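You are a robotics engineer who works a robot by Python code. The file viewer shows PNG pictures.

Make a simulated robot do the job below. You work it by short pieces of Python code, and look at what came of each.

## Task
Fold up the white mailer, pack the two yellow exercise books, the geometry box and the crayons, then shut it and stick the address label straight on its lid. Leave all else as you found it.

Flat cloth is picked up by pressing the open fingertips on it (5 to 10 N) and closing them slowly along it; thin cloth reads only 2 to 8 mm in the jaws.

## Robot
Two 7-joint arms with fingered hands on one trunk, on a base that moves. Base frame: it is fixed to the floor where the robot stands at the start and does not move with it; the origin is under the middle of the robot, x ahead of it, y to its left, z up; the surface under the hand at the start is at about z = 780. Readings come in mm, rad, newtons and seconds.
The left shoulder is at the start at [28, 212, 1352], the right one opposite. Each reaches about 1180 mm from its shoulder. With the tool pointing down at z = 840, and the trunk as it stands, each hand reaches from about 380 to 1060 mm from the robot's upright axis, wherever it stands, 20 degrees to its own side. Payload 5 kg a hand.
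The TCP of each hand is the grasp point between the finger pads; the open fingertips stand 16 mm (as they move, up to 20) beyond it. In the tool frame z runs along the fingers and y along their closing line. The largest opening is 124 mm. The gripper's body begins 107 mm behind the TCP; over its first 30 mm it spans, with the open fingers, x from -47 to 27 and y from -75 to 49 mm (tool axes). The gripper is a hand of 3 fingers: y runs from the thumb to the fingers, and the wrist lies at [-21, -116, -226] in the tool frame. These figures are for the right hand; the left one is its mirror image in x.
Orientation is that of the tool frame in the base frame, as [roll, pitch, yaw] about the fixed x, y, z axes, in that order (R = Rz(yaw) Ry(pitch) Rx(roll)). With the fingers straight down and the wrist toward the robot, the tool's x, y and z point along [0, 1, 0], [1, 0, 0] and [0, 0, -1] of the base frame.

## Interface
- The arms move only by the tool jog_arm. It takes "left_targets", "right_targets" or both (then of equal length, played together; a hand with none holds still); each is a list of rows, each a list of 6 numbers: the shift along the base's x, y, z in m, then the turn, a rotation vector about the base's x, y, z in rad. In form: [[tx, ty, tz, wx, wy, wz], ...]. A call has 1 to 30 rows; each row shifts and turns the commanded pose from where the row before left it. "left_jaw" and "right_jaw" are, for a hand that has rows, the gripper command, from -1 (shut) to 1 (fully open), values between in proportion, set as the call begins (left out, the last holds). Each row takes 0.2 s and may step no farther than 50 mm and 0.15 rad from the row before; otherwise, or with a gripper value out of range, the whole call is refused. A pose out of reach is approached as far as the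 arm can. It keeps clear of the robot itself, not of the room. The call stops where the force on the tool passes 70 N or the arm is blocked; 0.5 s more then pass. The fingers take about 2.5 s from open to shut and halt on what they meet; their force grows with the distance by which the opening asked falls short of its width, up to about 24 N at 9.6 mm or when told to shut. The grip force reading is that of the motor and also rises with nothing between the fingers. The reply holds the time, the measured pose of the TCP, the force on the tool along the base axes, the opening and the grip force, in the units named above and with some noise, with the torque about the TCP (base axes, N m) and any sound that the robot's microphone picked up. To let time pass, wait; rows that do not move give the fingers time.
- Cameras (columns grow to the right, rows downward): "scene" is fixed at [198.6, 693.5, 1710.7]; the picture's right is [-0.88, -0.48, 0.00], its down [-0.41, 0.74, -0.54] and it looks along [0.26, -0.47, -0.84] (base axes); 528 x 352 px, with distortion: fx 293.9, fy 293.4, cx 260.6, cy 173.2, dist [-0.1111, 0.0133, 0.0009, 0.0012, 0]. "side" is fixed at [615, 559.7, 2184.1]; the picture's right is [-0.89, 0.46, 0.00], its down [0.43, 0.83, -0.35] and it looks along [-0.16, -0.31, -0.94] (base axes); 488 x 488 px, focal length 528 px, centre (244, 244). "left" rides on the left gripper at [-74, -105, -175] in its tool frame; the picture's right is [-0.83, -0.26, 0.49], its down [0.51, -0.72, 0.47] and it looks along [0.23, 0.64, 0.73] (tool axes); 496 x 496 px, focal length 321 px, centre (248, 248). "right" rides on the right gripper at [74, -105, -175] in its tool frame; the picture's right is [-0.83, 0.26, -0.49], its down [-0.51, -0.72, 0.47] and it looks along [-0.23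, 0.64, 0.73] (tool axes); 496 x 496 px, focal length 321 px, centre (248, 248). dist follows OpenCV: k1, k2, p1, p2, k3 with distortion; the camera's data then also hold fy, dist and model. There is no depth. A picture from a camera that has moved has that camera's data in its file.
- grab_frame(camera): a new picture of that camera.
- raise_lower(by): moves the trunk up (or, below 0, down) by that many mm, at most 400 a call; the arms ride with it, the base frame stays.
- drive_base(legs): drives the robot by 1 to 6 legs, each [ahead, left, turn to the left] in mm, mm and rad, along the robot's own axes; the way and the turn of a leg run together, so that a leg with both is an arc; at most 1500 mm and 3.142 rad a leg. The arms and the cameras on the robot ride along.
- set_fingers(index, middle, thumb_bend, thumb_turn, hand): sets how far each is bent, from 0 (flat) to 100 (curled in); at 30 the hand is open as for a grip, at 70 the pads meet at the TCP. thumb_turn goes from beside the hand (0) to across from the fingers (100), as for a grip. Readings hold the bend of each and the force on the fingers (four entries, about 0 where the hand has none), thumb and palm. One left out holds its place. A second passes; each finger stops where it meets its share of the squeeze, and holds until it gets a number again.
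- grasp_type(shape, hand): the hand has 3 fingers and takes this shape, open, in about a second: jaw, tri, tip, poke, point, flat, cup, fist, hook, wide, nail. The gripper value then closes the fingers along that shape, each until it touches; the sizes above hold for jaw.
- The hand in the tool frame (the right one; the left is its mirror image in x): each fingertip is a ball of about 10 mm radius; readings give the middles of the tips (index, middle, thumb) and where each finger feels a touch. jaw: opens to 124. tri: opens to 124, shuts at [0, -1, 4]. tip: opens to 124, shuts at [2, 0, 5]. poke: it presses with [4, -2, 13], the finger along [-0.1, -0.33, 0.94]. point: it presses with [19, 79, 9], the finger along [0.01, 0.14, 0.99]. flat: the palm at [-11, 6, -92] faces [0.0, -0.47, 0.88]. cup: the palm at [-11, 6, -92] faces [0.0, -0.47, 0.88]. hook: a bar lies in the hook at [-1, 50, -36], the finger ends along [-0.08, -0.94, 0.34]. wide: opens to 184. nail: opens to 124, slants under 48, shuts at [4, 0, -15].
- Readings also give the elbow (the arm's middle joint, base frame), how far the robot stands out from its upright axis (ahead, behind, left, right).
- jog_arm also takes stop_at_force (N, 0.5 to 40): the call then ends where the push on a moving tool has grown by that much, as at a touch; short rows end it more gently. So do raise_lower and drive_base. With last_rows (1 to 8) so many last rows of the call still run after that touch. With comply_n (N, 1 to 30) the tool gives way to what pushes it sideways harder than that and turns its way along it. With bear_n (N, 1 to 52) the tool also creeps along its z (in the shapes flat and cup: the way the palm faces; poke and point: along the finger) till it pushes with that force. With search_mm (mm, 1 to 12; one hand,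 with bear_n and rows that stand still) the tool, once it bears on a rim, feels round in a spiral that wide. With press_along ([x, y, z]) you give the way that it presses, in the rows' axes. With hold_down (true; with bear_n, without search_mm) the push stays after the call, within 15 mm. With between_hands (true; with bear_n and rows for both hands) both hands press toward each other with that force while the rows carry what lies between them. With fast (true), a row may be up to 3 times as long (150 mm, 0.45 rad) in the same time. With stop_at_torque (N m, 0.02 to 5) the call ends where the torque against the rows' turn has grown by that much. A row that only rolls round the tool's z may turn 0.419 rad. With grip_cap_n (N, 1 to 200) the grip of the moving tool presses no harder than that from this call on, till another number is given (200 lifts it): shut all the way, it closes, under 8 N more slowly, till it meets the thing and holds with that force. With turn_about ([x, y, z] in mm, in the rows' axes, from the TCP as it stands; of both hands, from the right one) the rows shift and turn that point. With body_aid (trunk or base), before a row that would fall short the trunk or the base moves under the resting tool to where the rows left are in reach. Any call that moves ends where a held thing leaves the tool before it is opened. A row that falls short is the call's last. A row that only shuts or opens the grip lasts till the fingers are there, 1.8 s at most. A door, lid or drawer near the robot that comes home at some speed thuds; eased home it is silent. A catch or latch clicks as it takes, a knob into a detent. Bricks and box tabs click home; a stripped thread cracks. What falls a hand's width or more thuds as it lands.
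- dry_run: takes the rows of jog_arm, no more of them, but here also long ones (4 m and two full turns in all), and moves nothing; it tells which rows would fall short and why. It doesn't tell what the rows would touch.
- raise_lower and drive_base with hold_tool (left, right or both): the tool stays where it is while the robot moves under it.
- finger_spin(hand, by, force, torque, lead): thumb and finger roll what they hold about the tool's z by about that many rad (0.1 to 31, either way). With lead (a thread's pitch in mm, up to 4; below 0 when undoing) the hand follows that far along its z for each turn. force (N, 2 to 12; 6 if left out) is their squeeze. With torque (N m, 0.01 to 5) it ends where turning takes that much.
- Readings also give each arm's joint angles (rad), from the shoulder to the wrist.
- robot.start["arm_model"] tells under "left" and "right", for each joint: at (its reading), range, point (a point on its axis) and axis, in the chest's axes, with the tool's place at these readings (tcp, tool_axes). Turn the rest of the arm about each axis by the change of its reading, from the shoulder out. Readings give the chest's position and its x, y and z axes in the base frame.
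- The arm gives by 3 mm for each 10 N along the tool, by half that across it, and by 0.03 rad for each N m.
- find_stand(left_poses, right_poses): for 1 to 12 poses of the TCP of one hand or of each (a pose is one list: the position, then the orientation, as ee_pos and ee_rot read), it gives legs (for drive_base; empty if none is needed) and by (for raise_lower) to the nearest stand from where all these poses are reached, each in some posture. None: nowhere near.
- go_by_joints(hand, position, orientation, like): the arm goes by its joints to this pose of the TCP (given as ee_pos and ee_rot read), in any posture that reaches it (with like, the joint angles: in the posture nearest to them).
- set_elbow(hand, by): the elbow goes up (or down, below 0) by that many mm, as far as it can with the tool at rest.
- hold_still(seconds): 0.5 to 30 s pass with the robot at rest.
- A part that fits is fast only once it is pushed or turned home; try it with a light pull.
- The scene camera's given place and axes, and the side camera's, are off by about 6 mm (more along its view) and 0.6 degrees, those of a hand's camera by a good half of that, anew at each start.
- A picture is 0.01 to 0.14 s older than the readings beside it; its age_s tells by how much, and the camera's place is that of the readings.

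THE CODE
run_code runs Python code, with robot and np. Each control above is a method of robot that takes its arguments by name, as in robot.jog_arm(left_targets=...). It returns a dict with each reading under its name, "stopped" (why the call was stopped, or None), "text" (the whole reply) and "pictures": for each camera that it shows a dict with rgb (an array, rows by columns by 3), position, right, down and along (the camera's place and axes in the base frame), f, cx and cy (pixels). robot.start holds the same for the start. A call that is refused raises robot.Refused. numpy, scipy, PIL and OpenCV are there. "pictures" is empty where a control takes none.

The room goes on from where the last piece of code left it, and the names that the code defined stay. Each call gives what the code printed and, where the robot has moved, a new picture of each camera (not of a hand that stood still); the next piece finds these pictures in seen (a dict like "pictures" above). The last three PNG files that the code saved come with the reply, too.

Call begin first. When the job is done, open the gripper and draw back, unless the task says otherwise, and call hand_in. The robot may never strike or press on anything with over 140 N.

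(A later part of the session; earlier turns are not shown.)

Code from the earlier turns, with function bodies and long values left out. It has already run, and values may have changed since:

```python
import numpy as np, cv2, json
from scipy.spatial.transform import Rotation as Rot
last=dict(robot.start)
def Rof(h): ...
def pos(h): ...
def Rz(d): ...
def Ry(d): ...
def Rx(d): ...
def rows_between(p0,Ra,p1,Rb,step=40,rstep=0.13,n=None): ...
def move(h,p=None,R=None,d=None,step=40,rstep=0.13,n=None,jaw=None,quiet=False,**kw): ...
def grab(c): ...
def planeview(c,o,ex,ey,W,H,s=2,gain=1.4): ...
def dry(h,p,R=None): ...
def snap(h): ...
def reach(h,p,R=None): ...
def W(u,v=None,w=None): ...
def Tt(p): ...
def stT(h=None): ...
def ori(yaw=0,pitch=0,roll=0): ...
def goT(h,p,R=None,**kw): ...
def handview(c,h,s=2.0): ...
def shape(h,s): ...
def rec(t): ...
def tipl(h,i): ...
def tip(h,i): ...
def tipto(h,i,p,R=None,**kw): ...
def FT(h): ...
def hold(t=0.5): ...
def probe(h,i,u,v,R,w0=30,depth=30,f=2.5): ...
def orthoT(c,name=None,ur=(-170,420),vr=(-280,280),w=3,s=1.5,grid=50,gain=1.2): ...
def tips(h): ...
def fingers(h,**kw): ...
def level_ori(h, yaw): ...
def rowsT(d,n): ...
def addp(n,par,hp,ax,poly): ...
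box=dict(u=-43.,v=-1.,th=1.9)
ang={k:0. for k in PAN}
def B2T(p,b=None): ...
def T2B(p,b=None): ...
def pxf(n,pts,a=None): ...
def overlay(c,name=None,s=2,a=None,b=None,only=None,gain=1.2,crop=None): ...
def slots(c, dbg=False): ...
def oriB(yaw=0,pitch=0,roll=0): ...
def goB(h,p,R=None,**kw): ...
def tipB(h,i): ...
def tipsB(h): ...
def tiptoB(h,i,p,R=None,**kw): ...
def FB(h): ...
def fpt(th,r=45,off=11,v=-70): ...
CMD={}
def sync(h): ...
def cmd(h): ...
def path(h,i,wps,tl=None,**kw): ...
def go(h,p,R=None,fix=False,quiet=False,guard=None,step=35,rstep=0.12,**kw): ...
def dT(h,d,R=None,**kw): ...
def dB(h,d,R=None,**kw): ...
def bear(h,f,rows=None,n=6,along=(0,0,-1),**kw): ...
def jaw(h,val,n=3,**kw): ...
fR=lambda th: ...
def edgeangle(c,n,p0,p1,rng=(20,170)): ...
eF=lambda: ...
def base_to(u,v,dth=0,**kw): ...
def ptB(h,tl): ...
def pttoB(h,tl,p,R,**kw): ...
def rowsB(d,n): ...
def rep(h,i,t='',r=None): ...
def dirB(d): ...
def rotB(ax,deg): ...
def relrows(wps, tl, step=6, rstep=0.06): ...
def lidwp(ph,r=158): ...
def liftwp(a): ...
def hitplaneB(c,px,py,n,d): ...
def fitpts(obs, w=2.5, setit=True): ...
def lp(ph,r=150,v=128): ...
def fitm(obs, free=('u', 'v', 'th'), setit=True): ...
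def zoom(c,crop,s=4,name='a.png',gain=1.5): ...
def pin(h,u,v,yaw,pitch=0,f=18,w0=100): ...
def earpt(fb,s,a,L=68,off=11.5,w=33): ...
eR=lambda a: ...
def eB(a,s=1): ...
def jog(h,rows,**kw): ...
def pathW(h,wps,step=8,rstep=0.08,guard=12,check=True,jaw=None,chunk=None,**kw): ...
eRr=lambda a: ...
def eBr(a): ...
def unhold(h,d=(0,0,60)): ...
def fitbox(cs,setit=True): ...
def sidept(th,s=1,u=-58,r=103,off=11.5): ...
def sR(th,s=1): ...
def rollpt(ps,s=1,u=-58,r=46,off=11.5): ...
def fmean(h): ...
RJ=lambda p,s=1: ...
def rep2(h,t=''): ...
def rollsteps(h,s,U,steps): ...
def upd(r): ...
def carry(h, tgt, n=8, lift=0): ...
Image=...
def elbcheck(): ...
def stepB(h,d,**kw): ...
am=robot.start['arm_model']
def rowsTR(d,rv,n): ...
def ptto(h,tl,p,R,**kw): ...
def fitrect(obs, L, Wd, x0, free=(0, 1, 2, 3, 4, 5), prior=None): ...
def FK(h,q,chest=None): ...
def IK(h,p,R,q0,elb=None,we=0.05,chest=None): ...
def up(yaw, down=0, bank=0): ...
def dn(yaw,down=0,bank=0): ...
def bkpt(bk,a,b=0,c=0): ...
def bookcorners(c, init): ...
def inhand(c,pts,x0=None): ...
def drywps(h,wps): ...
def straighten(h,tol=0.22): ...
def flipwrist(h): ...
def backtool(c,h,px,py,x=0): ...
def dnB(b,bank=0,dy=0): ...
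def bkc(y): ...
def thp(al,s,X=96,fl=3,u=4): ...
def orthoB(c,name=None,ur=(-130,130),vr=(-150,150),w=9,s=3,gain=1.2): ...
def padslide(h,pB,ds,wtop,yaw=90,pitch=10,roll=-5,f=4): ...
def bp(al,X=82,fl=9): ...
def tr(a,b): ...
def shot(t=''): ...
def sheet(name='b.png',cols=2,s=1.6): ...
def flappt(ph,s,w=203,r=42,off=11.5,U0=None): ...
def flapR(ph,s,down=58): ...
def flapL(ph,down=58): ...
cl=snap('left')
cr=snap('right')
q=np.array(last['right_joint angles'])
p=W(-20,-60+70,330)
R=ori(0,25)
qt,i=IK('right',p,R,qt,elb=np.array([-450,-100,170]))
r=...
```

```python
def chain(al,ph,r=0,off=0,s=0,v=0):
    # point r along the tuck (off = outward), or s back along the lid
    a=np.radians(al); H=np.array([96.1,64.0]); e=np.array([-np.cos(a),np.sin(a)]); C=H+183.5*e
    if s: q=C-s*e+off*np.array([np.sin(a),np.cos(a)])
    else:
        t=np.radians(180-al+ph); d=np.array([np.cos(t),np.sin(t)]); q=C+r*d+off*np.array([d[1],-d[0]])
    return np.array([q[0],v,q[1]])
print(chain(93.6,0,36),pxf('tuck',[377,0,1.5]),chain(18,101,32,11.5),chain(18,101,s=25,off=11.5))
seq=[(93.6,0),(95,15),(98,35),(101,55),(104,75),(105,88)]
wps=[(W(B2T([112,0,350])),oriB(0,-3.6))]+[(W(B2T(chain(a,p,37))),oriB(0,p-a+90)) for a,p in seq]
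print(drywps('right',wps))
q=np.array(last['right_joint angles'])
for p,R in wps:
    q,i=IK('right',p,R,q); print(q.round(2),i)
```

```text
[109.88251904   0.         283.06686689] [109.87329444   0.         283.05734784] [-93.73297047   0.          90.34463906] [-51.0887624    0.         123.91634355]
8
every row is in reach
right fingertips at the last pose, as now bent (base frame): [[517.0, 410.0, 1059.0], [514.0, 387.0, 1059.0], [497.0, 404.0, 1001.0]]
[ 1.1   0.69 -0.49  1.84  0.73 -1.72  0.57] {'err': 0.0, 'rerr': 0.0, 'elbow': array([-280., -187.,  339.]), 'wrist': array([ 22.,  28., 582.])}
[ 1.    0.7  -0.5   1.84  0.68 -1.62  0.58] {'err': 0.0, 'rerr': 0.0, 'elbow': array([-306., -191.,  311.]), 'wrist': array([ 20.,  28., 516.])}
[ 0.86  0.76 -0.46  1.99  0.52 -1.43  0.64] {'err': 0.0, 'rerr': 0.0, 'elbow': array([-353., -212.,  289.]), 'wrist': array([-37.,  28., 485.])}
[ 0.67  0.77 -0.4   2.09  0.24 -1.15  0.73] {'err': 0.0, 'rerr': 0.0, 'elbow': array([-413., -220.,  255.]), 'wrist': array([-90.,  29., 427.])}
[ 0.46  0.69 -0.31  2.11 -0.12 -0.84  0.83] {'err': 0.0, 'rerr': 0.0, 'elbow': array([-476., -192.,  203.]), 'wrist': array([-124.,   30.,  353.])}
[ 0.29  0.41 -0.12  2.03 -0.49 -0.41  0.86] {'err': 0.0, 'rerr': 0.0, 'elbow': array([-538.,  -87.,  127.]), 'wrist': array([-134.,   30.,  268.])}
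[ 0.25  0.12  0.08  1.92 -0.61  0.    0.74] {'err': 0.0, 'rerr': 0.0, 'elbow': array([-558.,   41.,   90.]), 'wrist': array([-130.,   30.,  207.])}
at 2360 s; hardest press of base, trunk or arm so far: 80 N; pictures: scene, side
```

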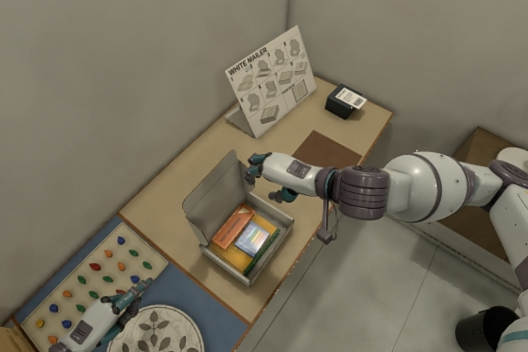

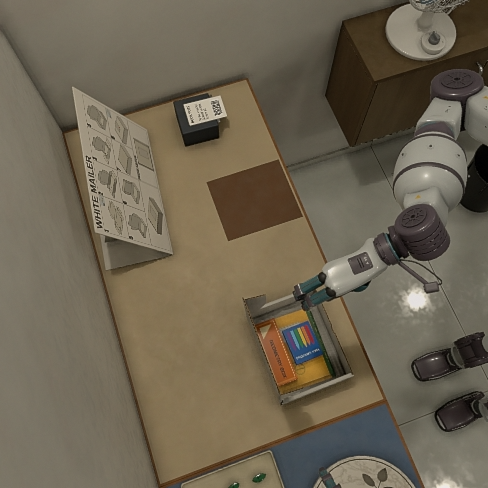

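```python
r=path('left',0,[([130,215,265],dn(-85,55,0))],guard=6,step=25); assert not r['stopped']; hold(0.5); stT('left')
r=goB('right',[60,0,360],oriB(0,8),guard=6); assert not r['stopped']
r=goB('right',[113,0,345],oriB(0,-3.6),guard=4,fix=True); assert not r['stopped']
r=goB('right',chain(93.6,0,38),oriB(0,-3.6),guard=4,fix=True); assert not r['stopped']
def both(only=('dL','lid','tuck','sL','F'),name='a.png',s=1.6):
    global cl,cr
    cl=snap('left'); cr=snap('right')
    Image.fromarray(np.hstack([overlay(cl,s=s,only=only),overlay(cr,s=s,only=only)])).save(name)
both()
```

```text
left T [156.7 326.6 221.2] z [ 0.05 -0.57 -0.82] y [ 0.07 -0.82  0.57] F [ 1.2 -0.  -0.6] w 119.1 ff [0.1, 0.0, 0.0, 0.0, 0.1, 0.1] elb [-255.  701.  276.] q [ 1.07  0.41 -0.64  1.25  1.86 -1.19 -1.2 ] stop None
right T [ 72.7  47.6 359.7] z [ 0.14 -0.01 -0.99] y [ 0.99 -0.02  0.14] F [-1.   0.5  0.6] w 41.4 ff [0.1, 0.0, 0.1, 0.0, 0.0, 0.0] elb [-333. -215.  306.] q [ 0.93  0.76 -0.39  2.1   0.61 -1.65  0.64] stop None
right T [125.5  46.6 344.4] z [-0.06  0.   -1.  ] y [ 1.   -0.01 -0.06] F [-0.4 -0.2  0.4] w 41.4 ff [0.1, 0.1, 0.0, 0.0, 0.1, 0.0] elb [-281. -177.  328.] q [ 1.08  0.66 -0.46  1.83  0.7  -1.73  0.55] stop None
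right T [122.1  47.7 284.6] z [-0.06  0.   -1.  ] y [ 1.   -0.01 -0.06] F [ 0.4 -0.2 -0.3] w 41.4 ff [0.0, 0.0, 0.1, 0.0, 0.0, 0.0] elb [-307. -184.  299.] q [ 0.98  0.67 -0.46  1.84  0.65 -1.64  0.55] stop None
at 2379 s; hardest press of base, trunk or arm so far: 80 N; pictures: scene, right, left, side, a.png
```

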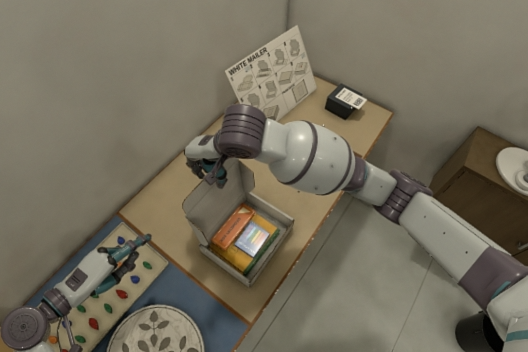

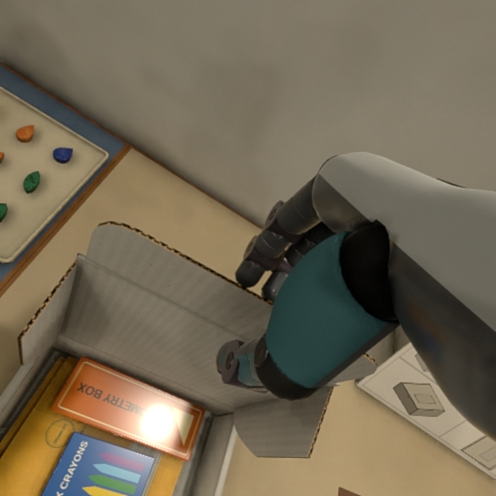

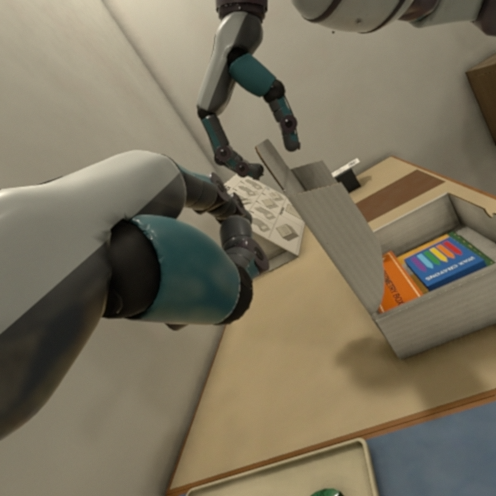

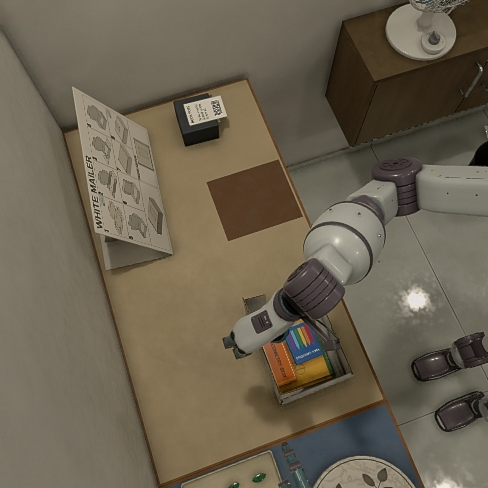

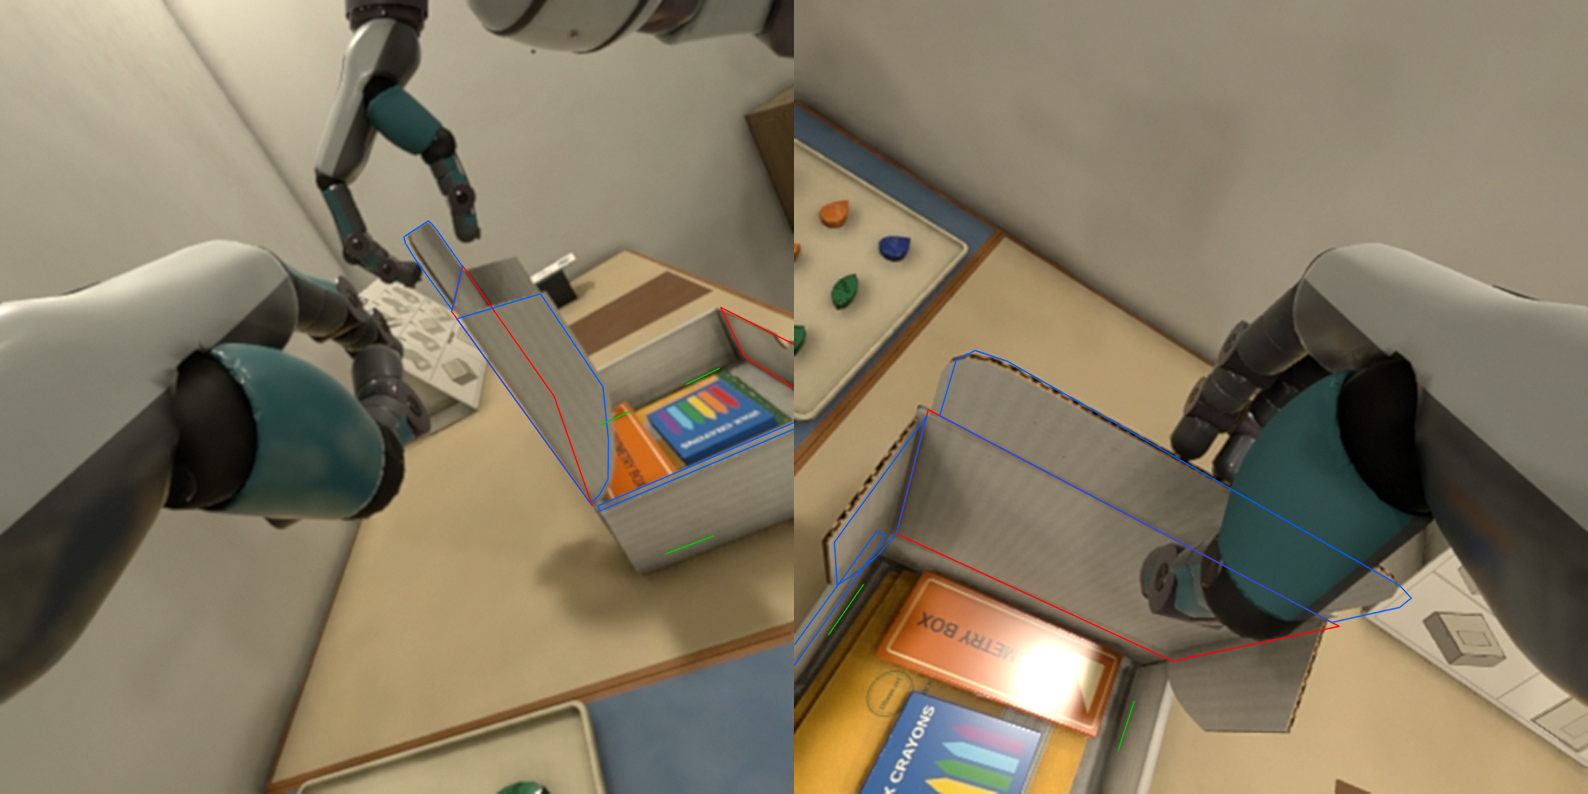

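```python
r=jaw('right',-1,n=8); print(last['right_grip_width'],last['right_finger forces'],FB('right').round(1))
def fold(seq,rr=38):
    for a,p in seq:
        r=path('right',None,[(chain(a,p,rr),oriB(0,p-a+90))],guard=14,step=4,rstep=0.05); hold(0.5)
        print(a,p,T2B(Tt(pos('right'))).round(1),'F',FB('right').round(1),'M',np.round(last['right_ft_torque'],2),last['right_finger forces'],np.round(last['right_joint angles'],2))
        ang['lid']=91-a; ang['tuck']=p
        if r['stopped']: break
fold([(93,8),(93,16),(95,25),(98,35)])
both()
```

```text
0.0 [12.4, 9.3, 0.0, 0.0, 21.5, 0.0] [-0.  -0.4  0.2]
93 8 [102.   -0.3 282.8] F [0.4 0.7 0. ] M [0.   0.01 0.04] [12.7, 9.8, 0.0, 0.0, 22.4, 0.1] [ 0.9   0.71 -0.44  1.95  0.56 -1.53  0.59]
93 16 [ 98.2   0.1 283. ] F [-0.3  0.5  3.5] M [-0.02  0.06  0.1 ] [12.1, 11.3, 0.0, 0.0, 23.3, 0.0] [ 0.81  0.75 -0.42  2.03  0.47 -1.4   0.64]
95 25 [ 99.5  -1.2 284.3] F [0.2 2.2 4.7] M [0.09 0.1  0.1 ] [12.7, 11.9, 0.0, 0.1, 24.4, 0.1] [ 0.74  0.76 -0.4   2.08  0.37 -1.29  0.67]
98 35 [105.6   0.4 283. ] F [-1.1  1.1  8.9] M [0.07 0.11 0.11] [14.4, 12.8, 0.0, 0.1, 26.5, 0.1] [ 0.67  0.75 -0.38  2.1   0.24 -1.17  0.71]
at 2389 s; hardest press of base, trunk or arm so far: 80 N; pictures: scene, right, side, a.png
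```

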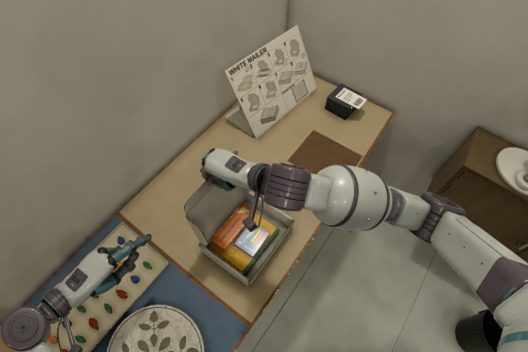

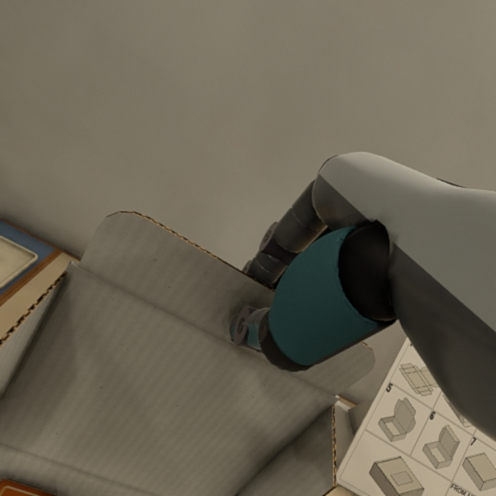

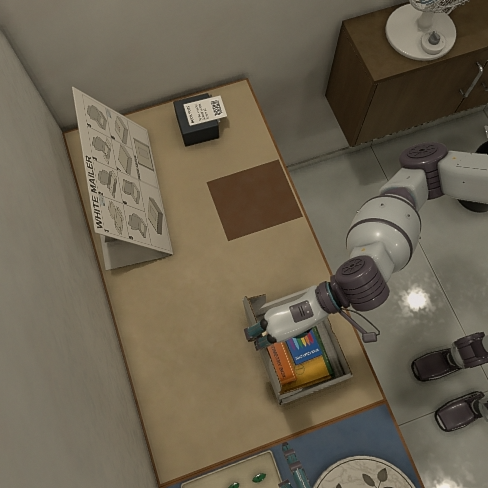

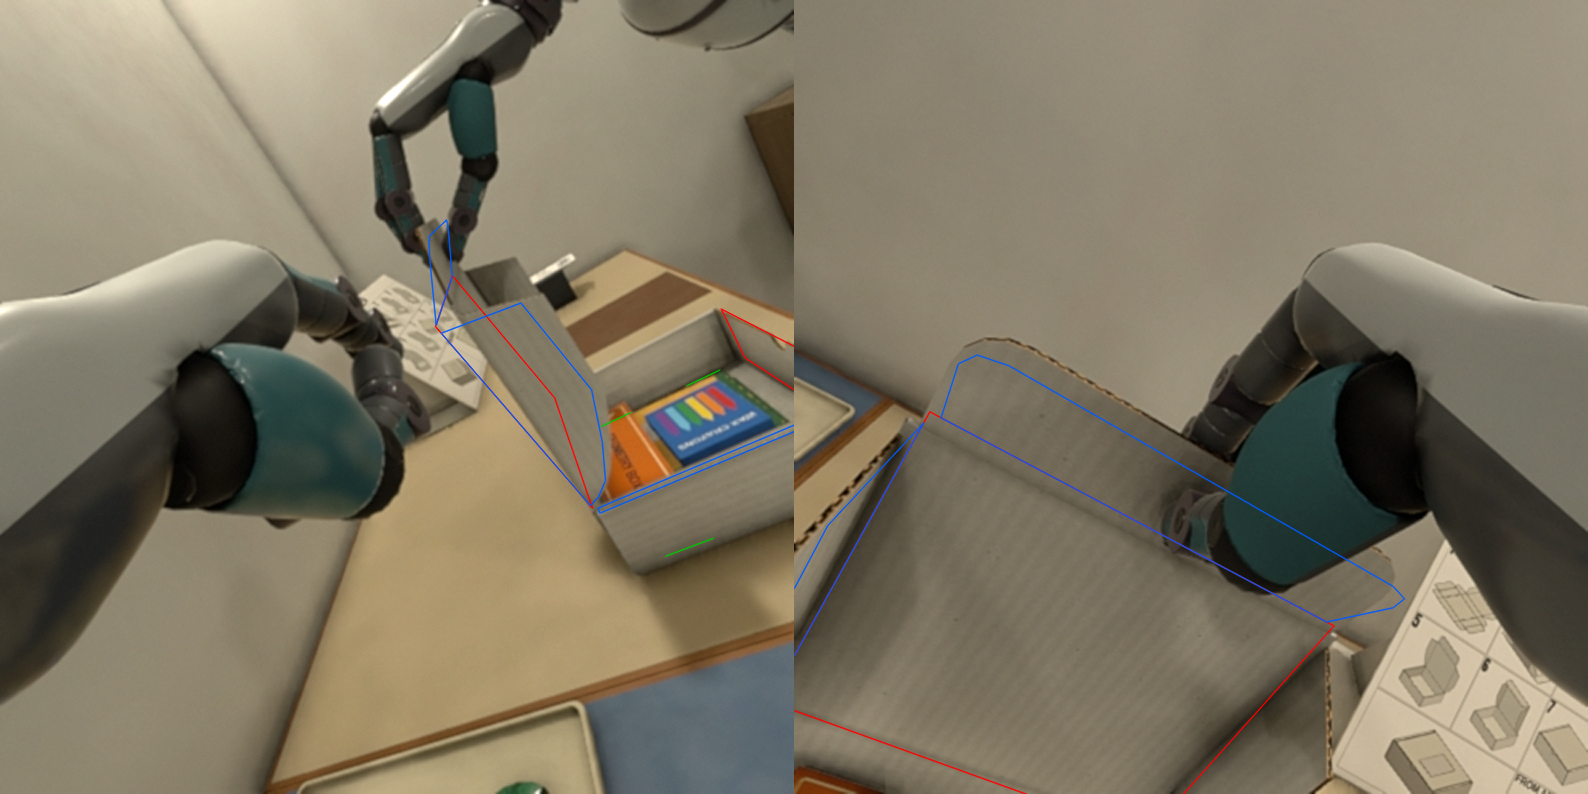

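```python
fold([(99,43),(100,50)])
both()
```

```text
99 43 [102.    0.  281.3] F [-0.3  2.1 11.5] M [0.04 0.16 0.18] [14.7, 14.4, 0.1, 0.1, 27.0, 0.1] [ 0.58  0.74 -0.35  2.12  0.11 -1.04  0.75]
100 50 [103.8  -0.7 280.5] F [-1.1  1.6 12.8] M [0.05 0.11 0.15] [15.3, 15.2, 0.0, 0.0, 26.7, 0.0] [ 0.51  0.72 -0.34  2.12 -0.03 -0.93  0.8 ]
at 2392 s; hardest press of base, trunk or arm so far: 80 N; pictures: scene, right, side, a.png
```

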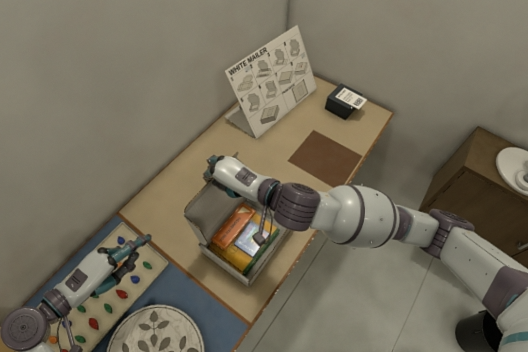

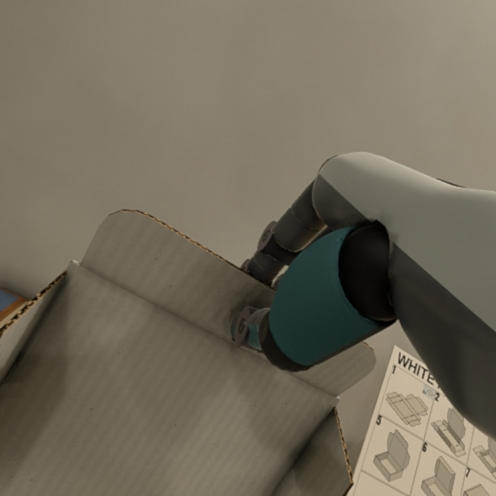

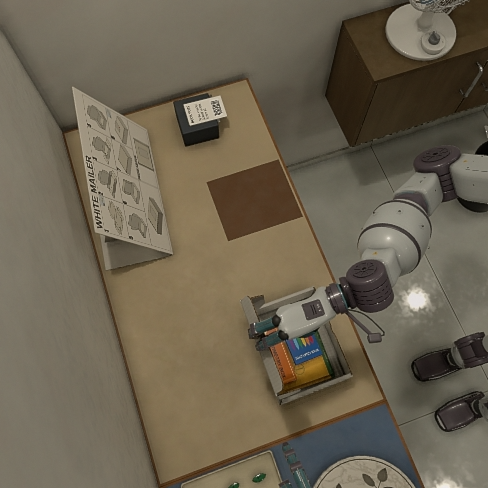

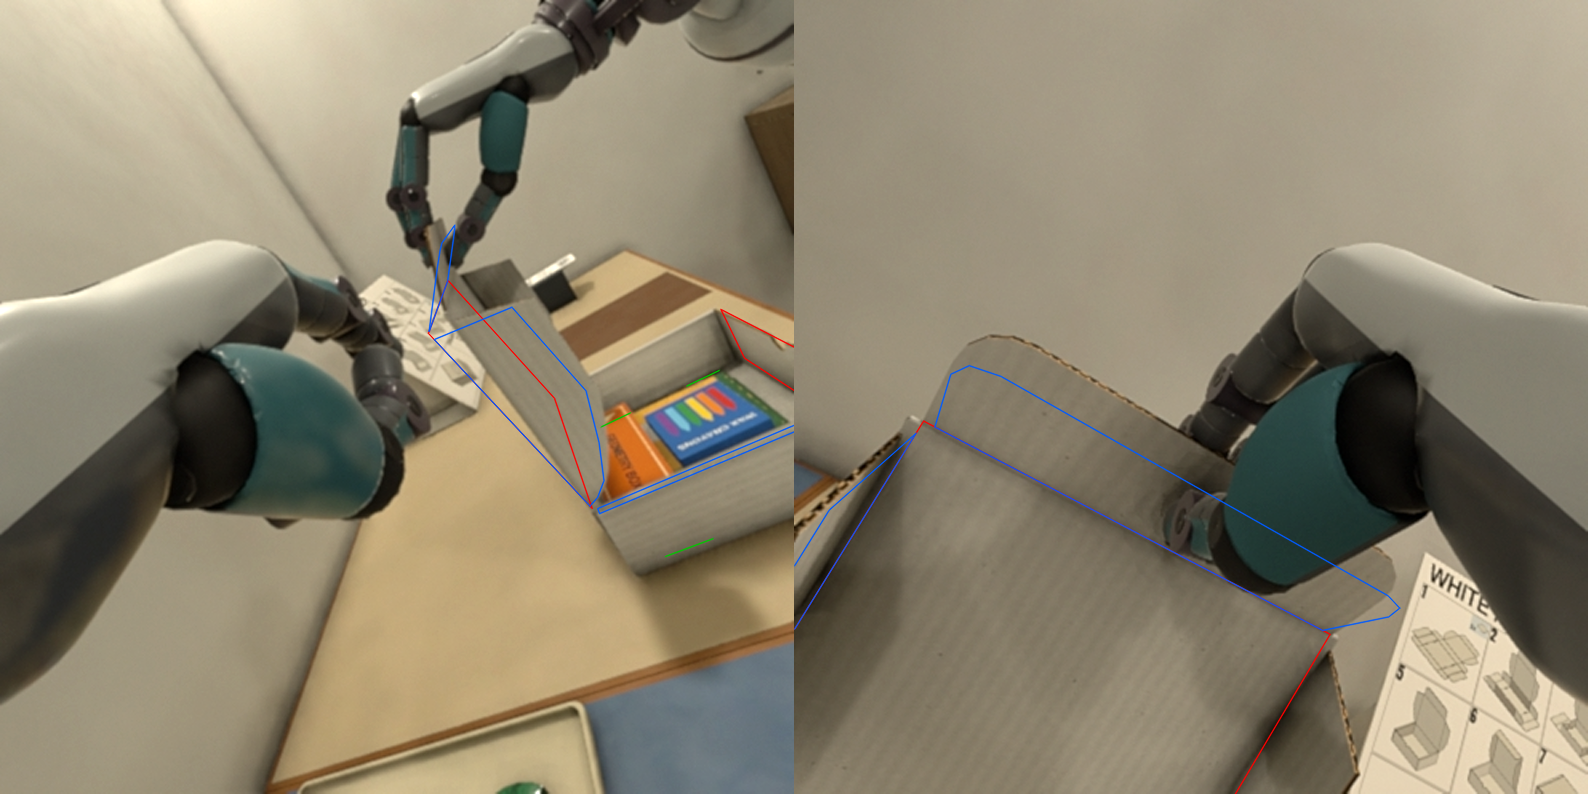

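```python
obs=[(cr,71,259.5,'lid',(341,111)),(cr,340,396,'lid',(341,-111)),(cr,125.6,209,'tuck',(400,90)),(cl,442/1.6,218/1.6,'tuck',(400,-95)),(cl,527/1.6,300/1.6,'dL',(317,165)),(cl,512/1.6,260/1.6,'dR',(317,-165))]
b0=dict(box); fitm(obs,free=('lid','tuck','v'))
al=91-ang['lid']; ph=ang['tuck']; C=chain(al,ph,0); t=np.radians(180-al+ph); d=np.array([np.cos(t),0,np.sin(t)]); n=np.array([d[2],0,-d[0]])
print(al,ph,[( ((p-C)@d).round(1),((p-C)@n).round(1)) for p in tipsB('right')], last['right_touch'])
both()
```

```text
fit {'lid': -5.9, 'tuck': 30.3, 'v': 55.3} res [-4.7  1.  -5.6  4.1  4.4  2.7  1.6  0.  -1.   2.  -2.  -0.4]
96.90822811603427 30.33918471980792 [(np.float64(34.6), np.float64(9.5)), (np.float64(34.9), np.float64(10.3)), (np.float64(32.5), np.float64(-7.5))] [[7.9, 2.2, 2.3], [-17.8, 2.9, 2.6], [-0.8, -1.7, 4.5]]
at 2392 s; hardest press of base, trunk or arm so far: 80 N; pictures: a.png
```

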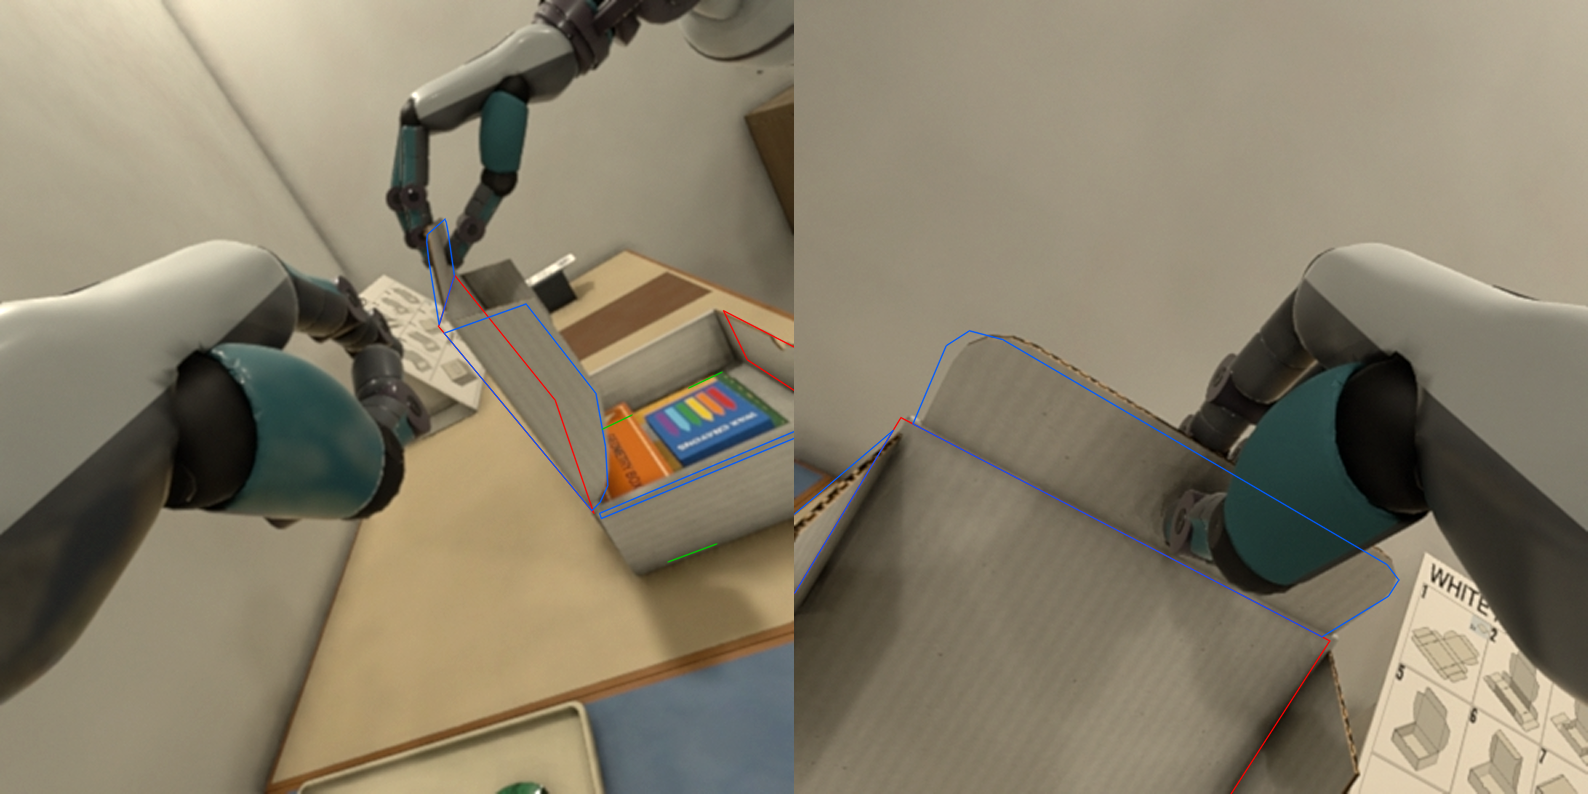

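```python
box.update(b0)
fold([(101,58),(102,66),(104,75)])
both()
```

```text
101 58 [102.4  -1.9 276.1] F [ 0.2 -2.5 14.4] M [0.04 0.06 0.03] [12.7, 21.8, 0.0, 0.0, 27.8, 0.1] [ 0.42  0.67 -0.29  2.11 -0.2  -0.79  0.86]
102 66 [102.9  -1.2 272.2] F [ 0.1 -0.4 12.4] M [-0.05 -0.02  0.06] [14.3, 16.4, 0.0, 0.0, 22.6, 0.0] [ 0.35  0.59 -0.24  2.09 -0.38 -0.64  0.92]
104 75 [106.8  -0.6 264.8] F [-0.2 -0.9 10.5] M [-0.09 -0.04  0.06] [14.7, 15.6, 0.1, 0.1, 21.0, 0.0] [ 0.3   0.46 -0.16  2.03 -0.57 -0.44  0.96]
at 2397 s; hardest press of base, trunk or arm so far: 80 N; pictures: scene, right, side, a.png
```

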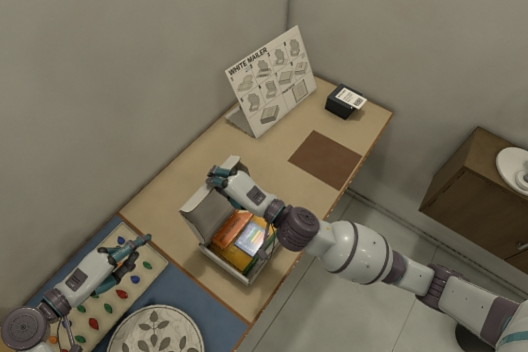

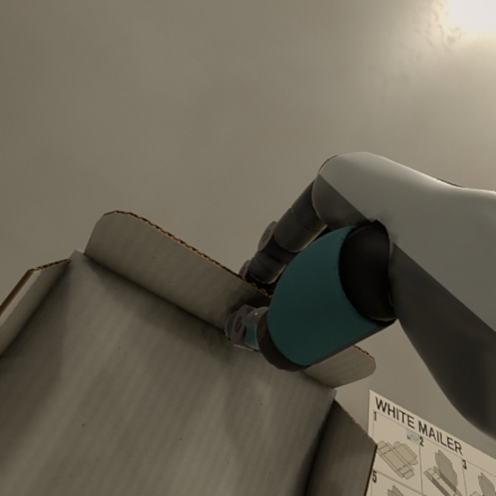

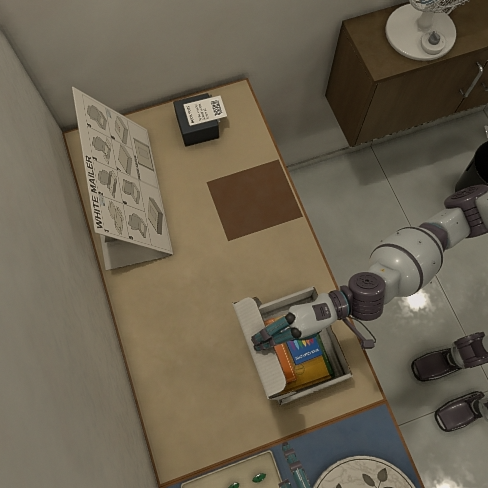

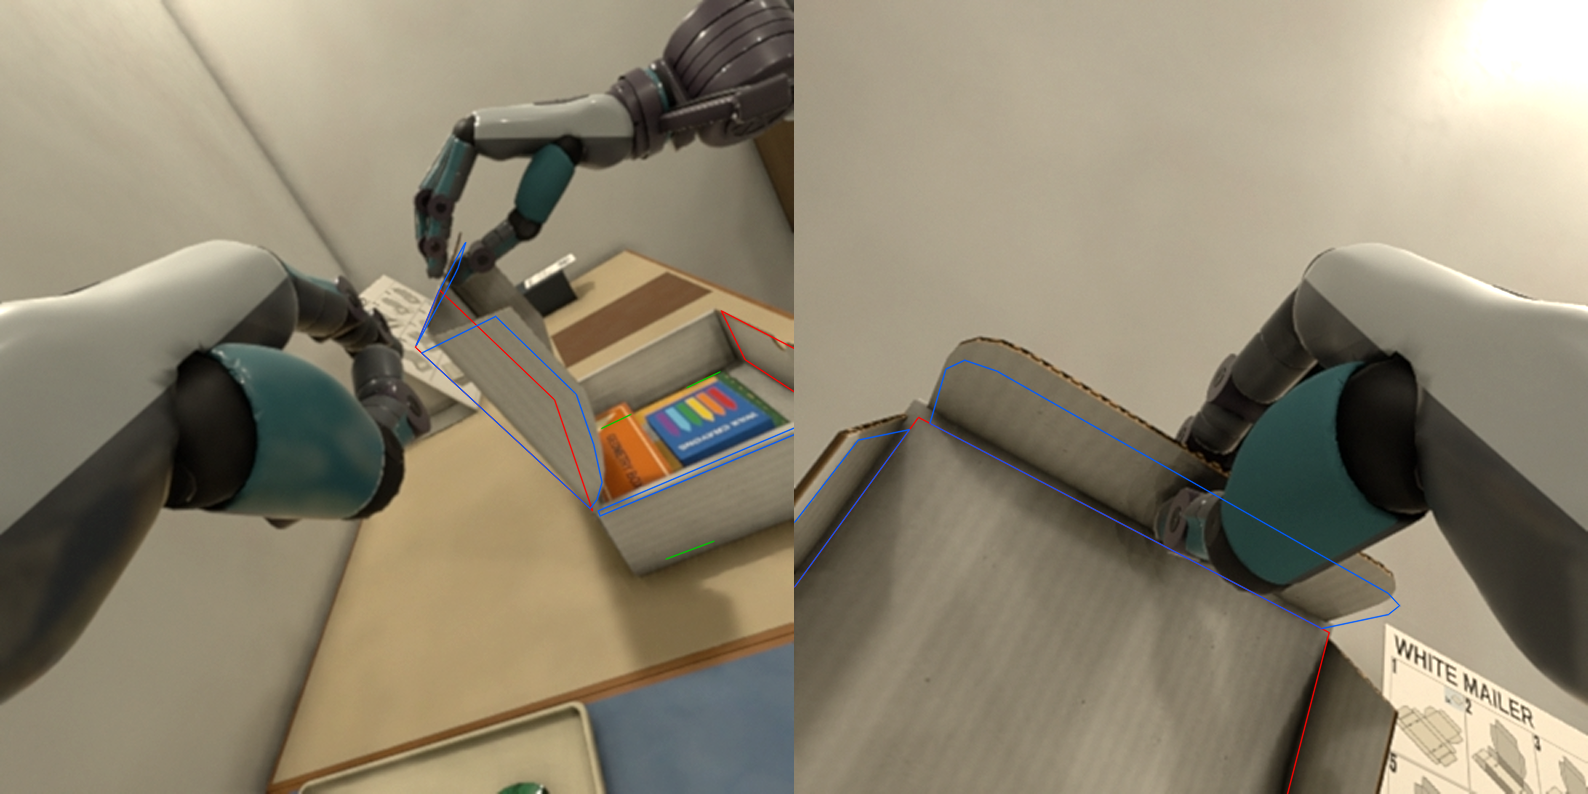

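```python
for a,p,ps in [(104,85,68),(104,95,73)]:
    r=path('right',None,[(chain(a,p,38),oriB(0,ps))],guard=14,step=4,rstep=0.05); hold(0.5)
    print(a,p,T2B(Tt(pos('right'))).round(1),'F',FB('right').round(1),'M',np.round(last['right_ft_torque'],2),last['right_finger forces'],np.round(last['right_joint angles'],2))
    if r['stopped']: break
ang['lid']=-12; ang['tuck']=88
both()
```

```text
104 85 [103.6  -1.8 257.3] F [ 0.1  0.4 10.6] M [-0.14 -0.11  0.07] [15.4, 13.2, 0.0, 0.0, 18.5, 0.0] [ 0.24  0.27 -0.03  1.98 -0.76 -0.2   1.  ]
104 95 [104.1  -1.2 250.9] F [ 0.5  1.2 10.2] M [-0.18 -0.11  0.1 ] [14.0, 14.5, 0.1, 0.1, 18.0, 0.0] [ 0.24  0.1   0.09  1.92 -0.86  0.03  0.97]
at 2401 s; hardest press of base, trunk or arm so far: 80 N; pictures: scene, right, side, a.png
```

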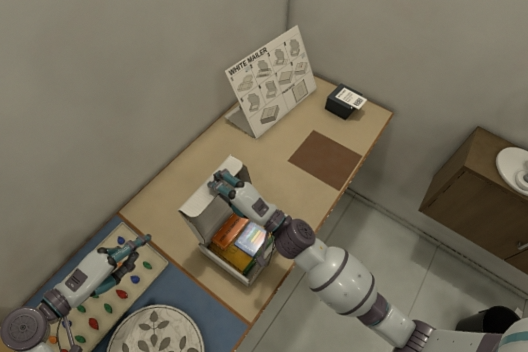

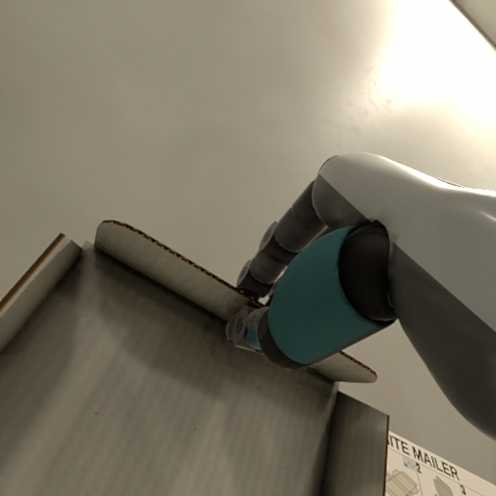

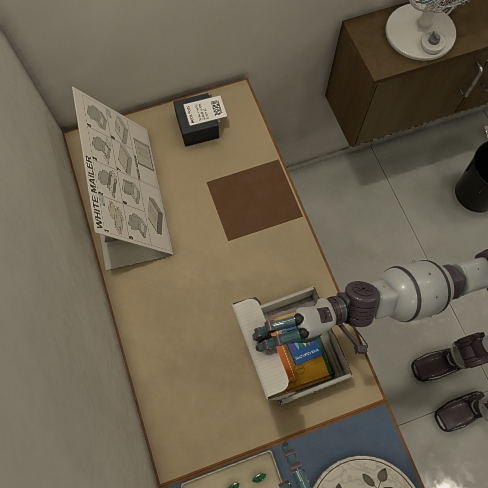

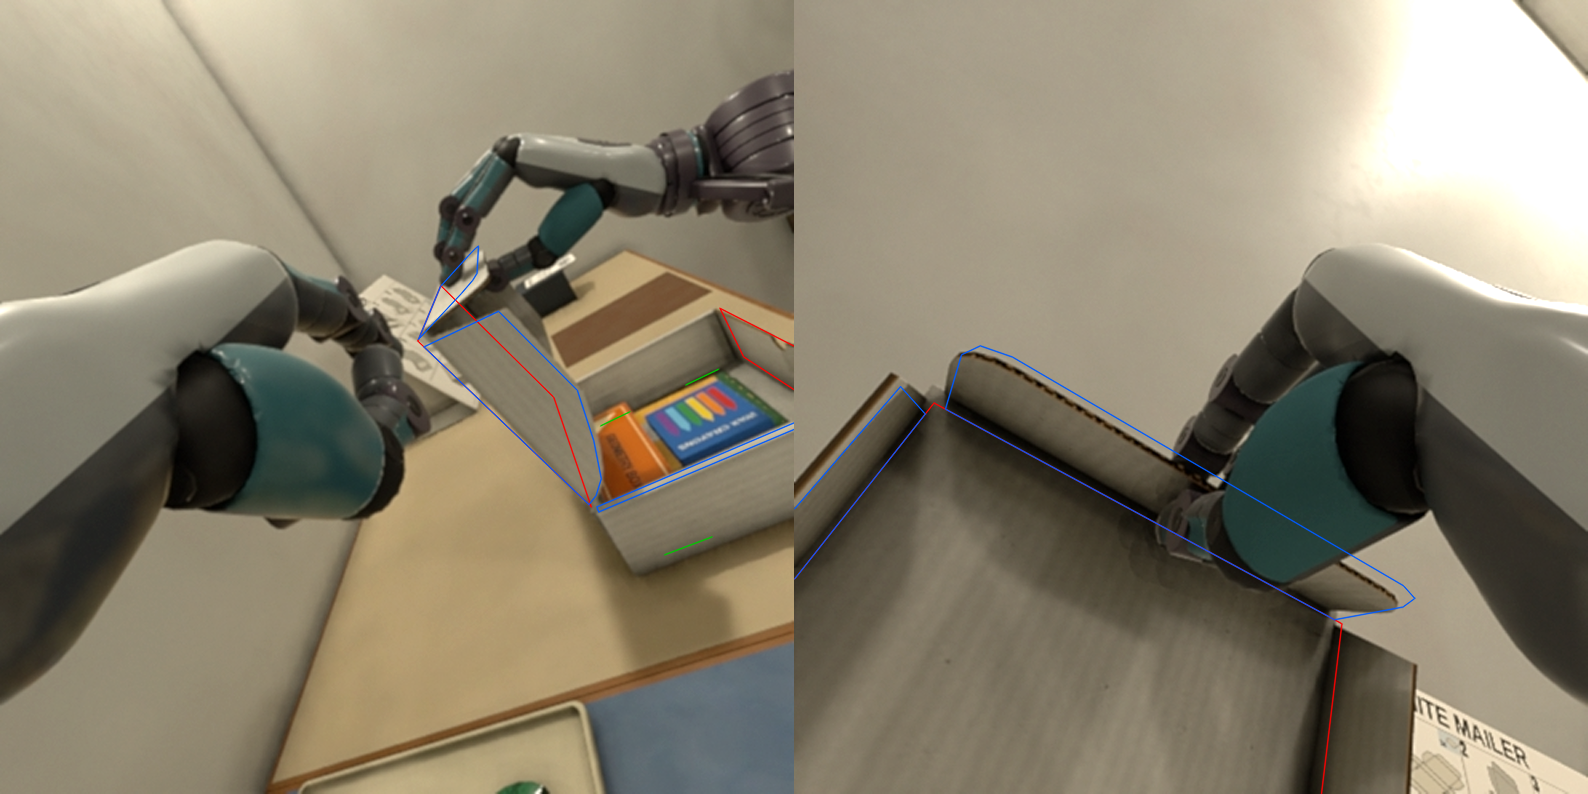

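```python
for a,p,ps in [(101,82,66),(98,70,60),(96,60,54)]:
    r=path('right',None,[(chain(a,p,38),oriB(0,ps))],guard=14,step=4,rstep=0.05); hold(0.5)
    print(a,p,T2B(Tt(pos('right'))).round(1),'F',FB('right').round(1),'M',np.round(last['right_ft_torque'],2),last['right_finger forces'],np.round(last['right_joint angles'],2))
    if r['stopped'] or FB('right')[2]<1: break
r=jaw('right',-0.45,n=8); hold(0.5); print(last['right_grip_width'],last['right_finger forces'])
ang['lid']=-4; ang['tuck']=60
both()
```

```text
101 82 [ 96.1   0.1 256.3] F [ 0.4 -0.7  7. ] M [-0.11 -0.13  0.  ] [13.7, 12.5, 0.0, 0.1, 19.2, 0.0] [ 0.24  0.36 -0.09  2.02 -0.76 -0.3   1.06]
98 70 [ 90.1  -0.9 263.4] F [ 0.  -1.5  4. ] M [-0.11 -0.07  0.07] [12.5, 11.7, 0.0, 0.0, 20.6, 0.0] [ 0.27  0.52 -0.18  2.08 -0.57 -0.5   1.01]
96 60 [ 85.3  -0.8 268.6] F [0.5 1.6 0.8] M [-0.05  0.01  0.04] [11.6, 10.3, 0.0, 0.0, 21.7, 0.0] [ 0.32  0.62 -0.24  2.13 -0.41 -0.65  0.96]
33.9 [0.1, 0.1, 0.0, 0.1, 0.0, 0.1]
at 2409 s; hardest press of base, trunk or arm so far: 80 N; pictures: scene, right, side, a.png
```

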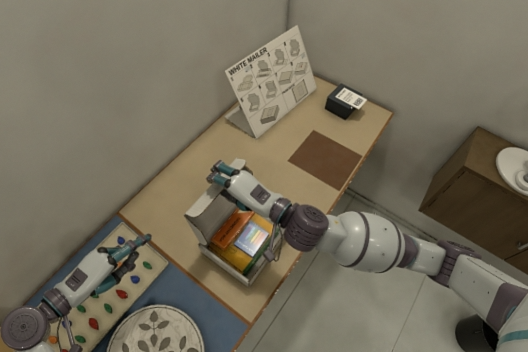

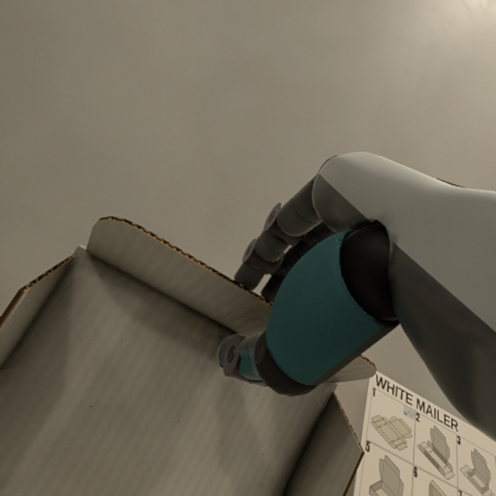

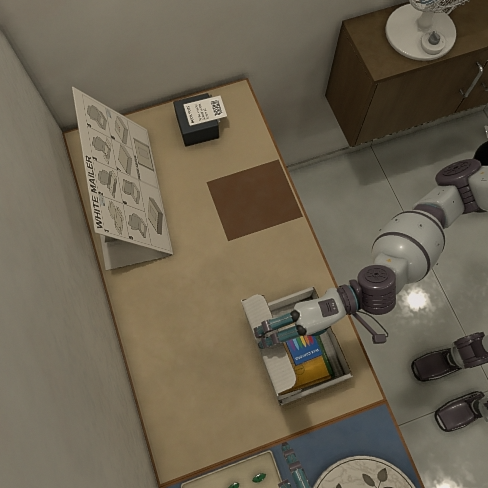

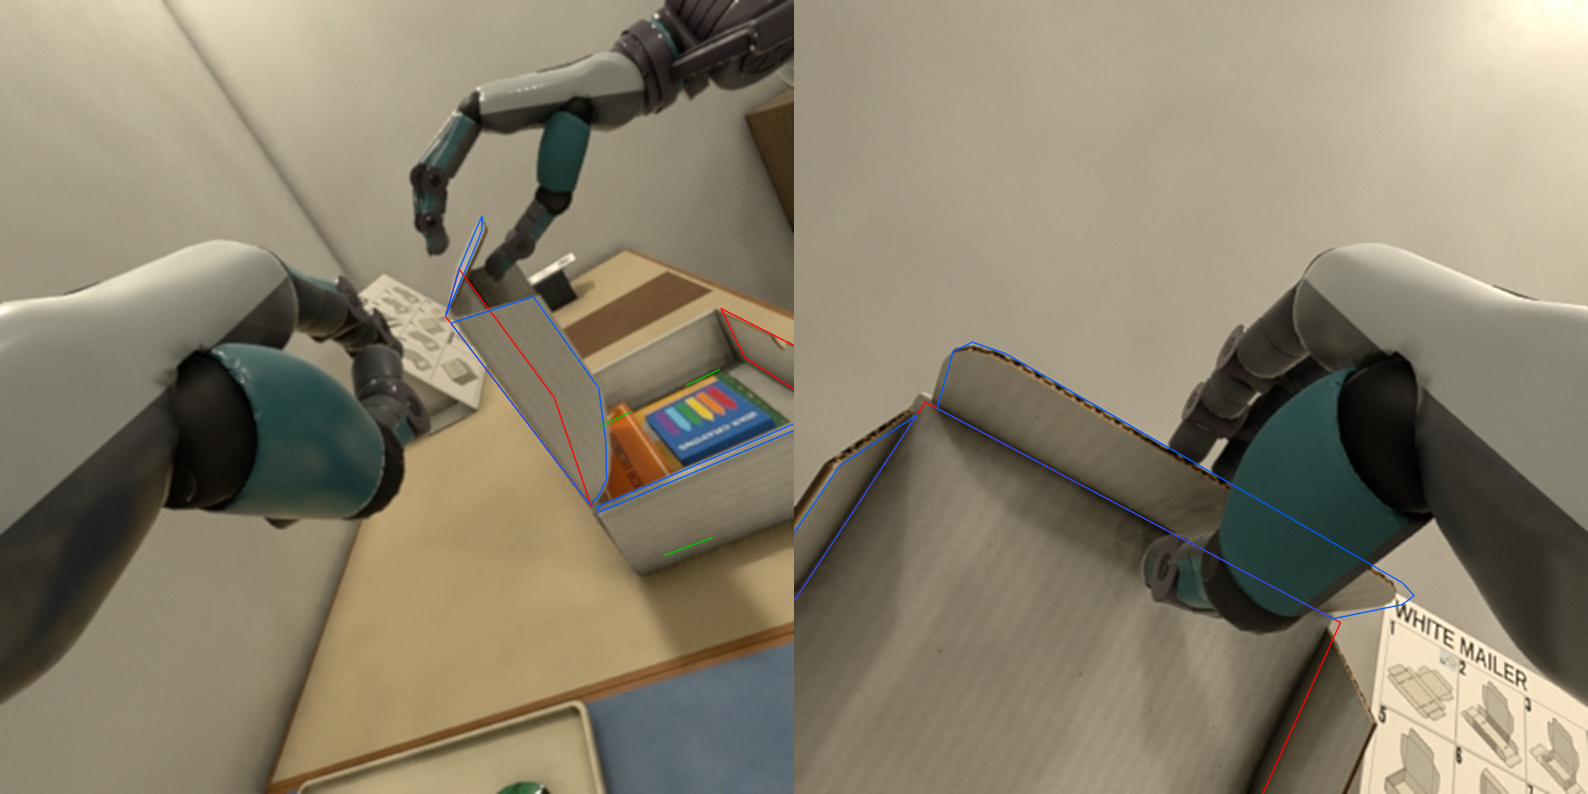

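```python
ang['tuck']=63.5
p,R=cmd('right'); r=go('right',p-R[:,2]*55,R,guard=4); assert not r['stopped']
r=jaw('right',0.7,n=8); hold(0.5); fm=fmean('right'); print(fm,tipl('right',2))
r=path('right',None,[([125,-3.5,345],oriB(0,25)),([138,-3.5,310],oriB(0,0)),(chain(95,0,s=14,off=22,v=-3.5),oriB(0,0))],tl=fm,guard=4,step=20); assert not r['stopped']; hold(0.5); rep2('right')
both()
```

```text
right T [ 52.4  46.9 300.3] z [ 0.81 -0.01 -0.59] y [ 0.59 -0.01  0.81] F [-0.2  0.5 -0.8] w 33.9 ff [0.0, 0.1, 0.0, 0.0, 0.0, 0.0] elb [-550. -192.  188.] q [ 0.26  0.68 -0.21  2.26 -0.38 -0.73  0.96] stop None
[-3.9  62.1   5.25] [ -0.2 -64.6   4.1]
 fing [133.7  -3.2 228.8] thumb [  7.    0.2 229.7] F [ 0.7 -0.3  0. ] w 104.7 ff [0.1, 0.0, 0.0, 0.0, 0.0, 0.1] | other F [ 1.1 -0.  -0.4]
at 2426 s; hardest press of base, trunk or arm so far: 80 N; pictures: scene, right, side, a.png
```

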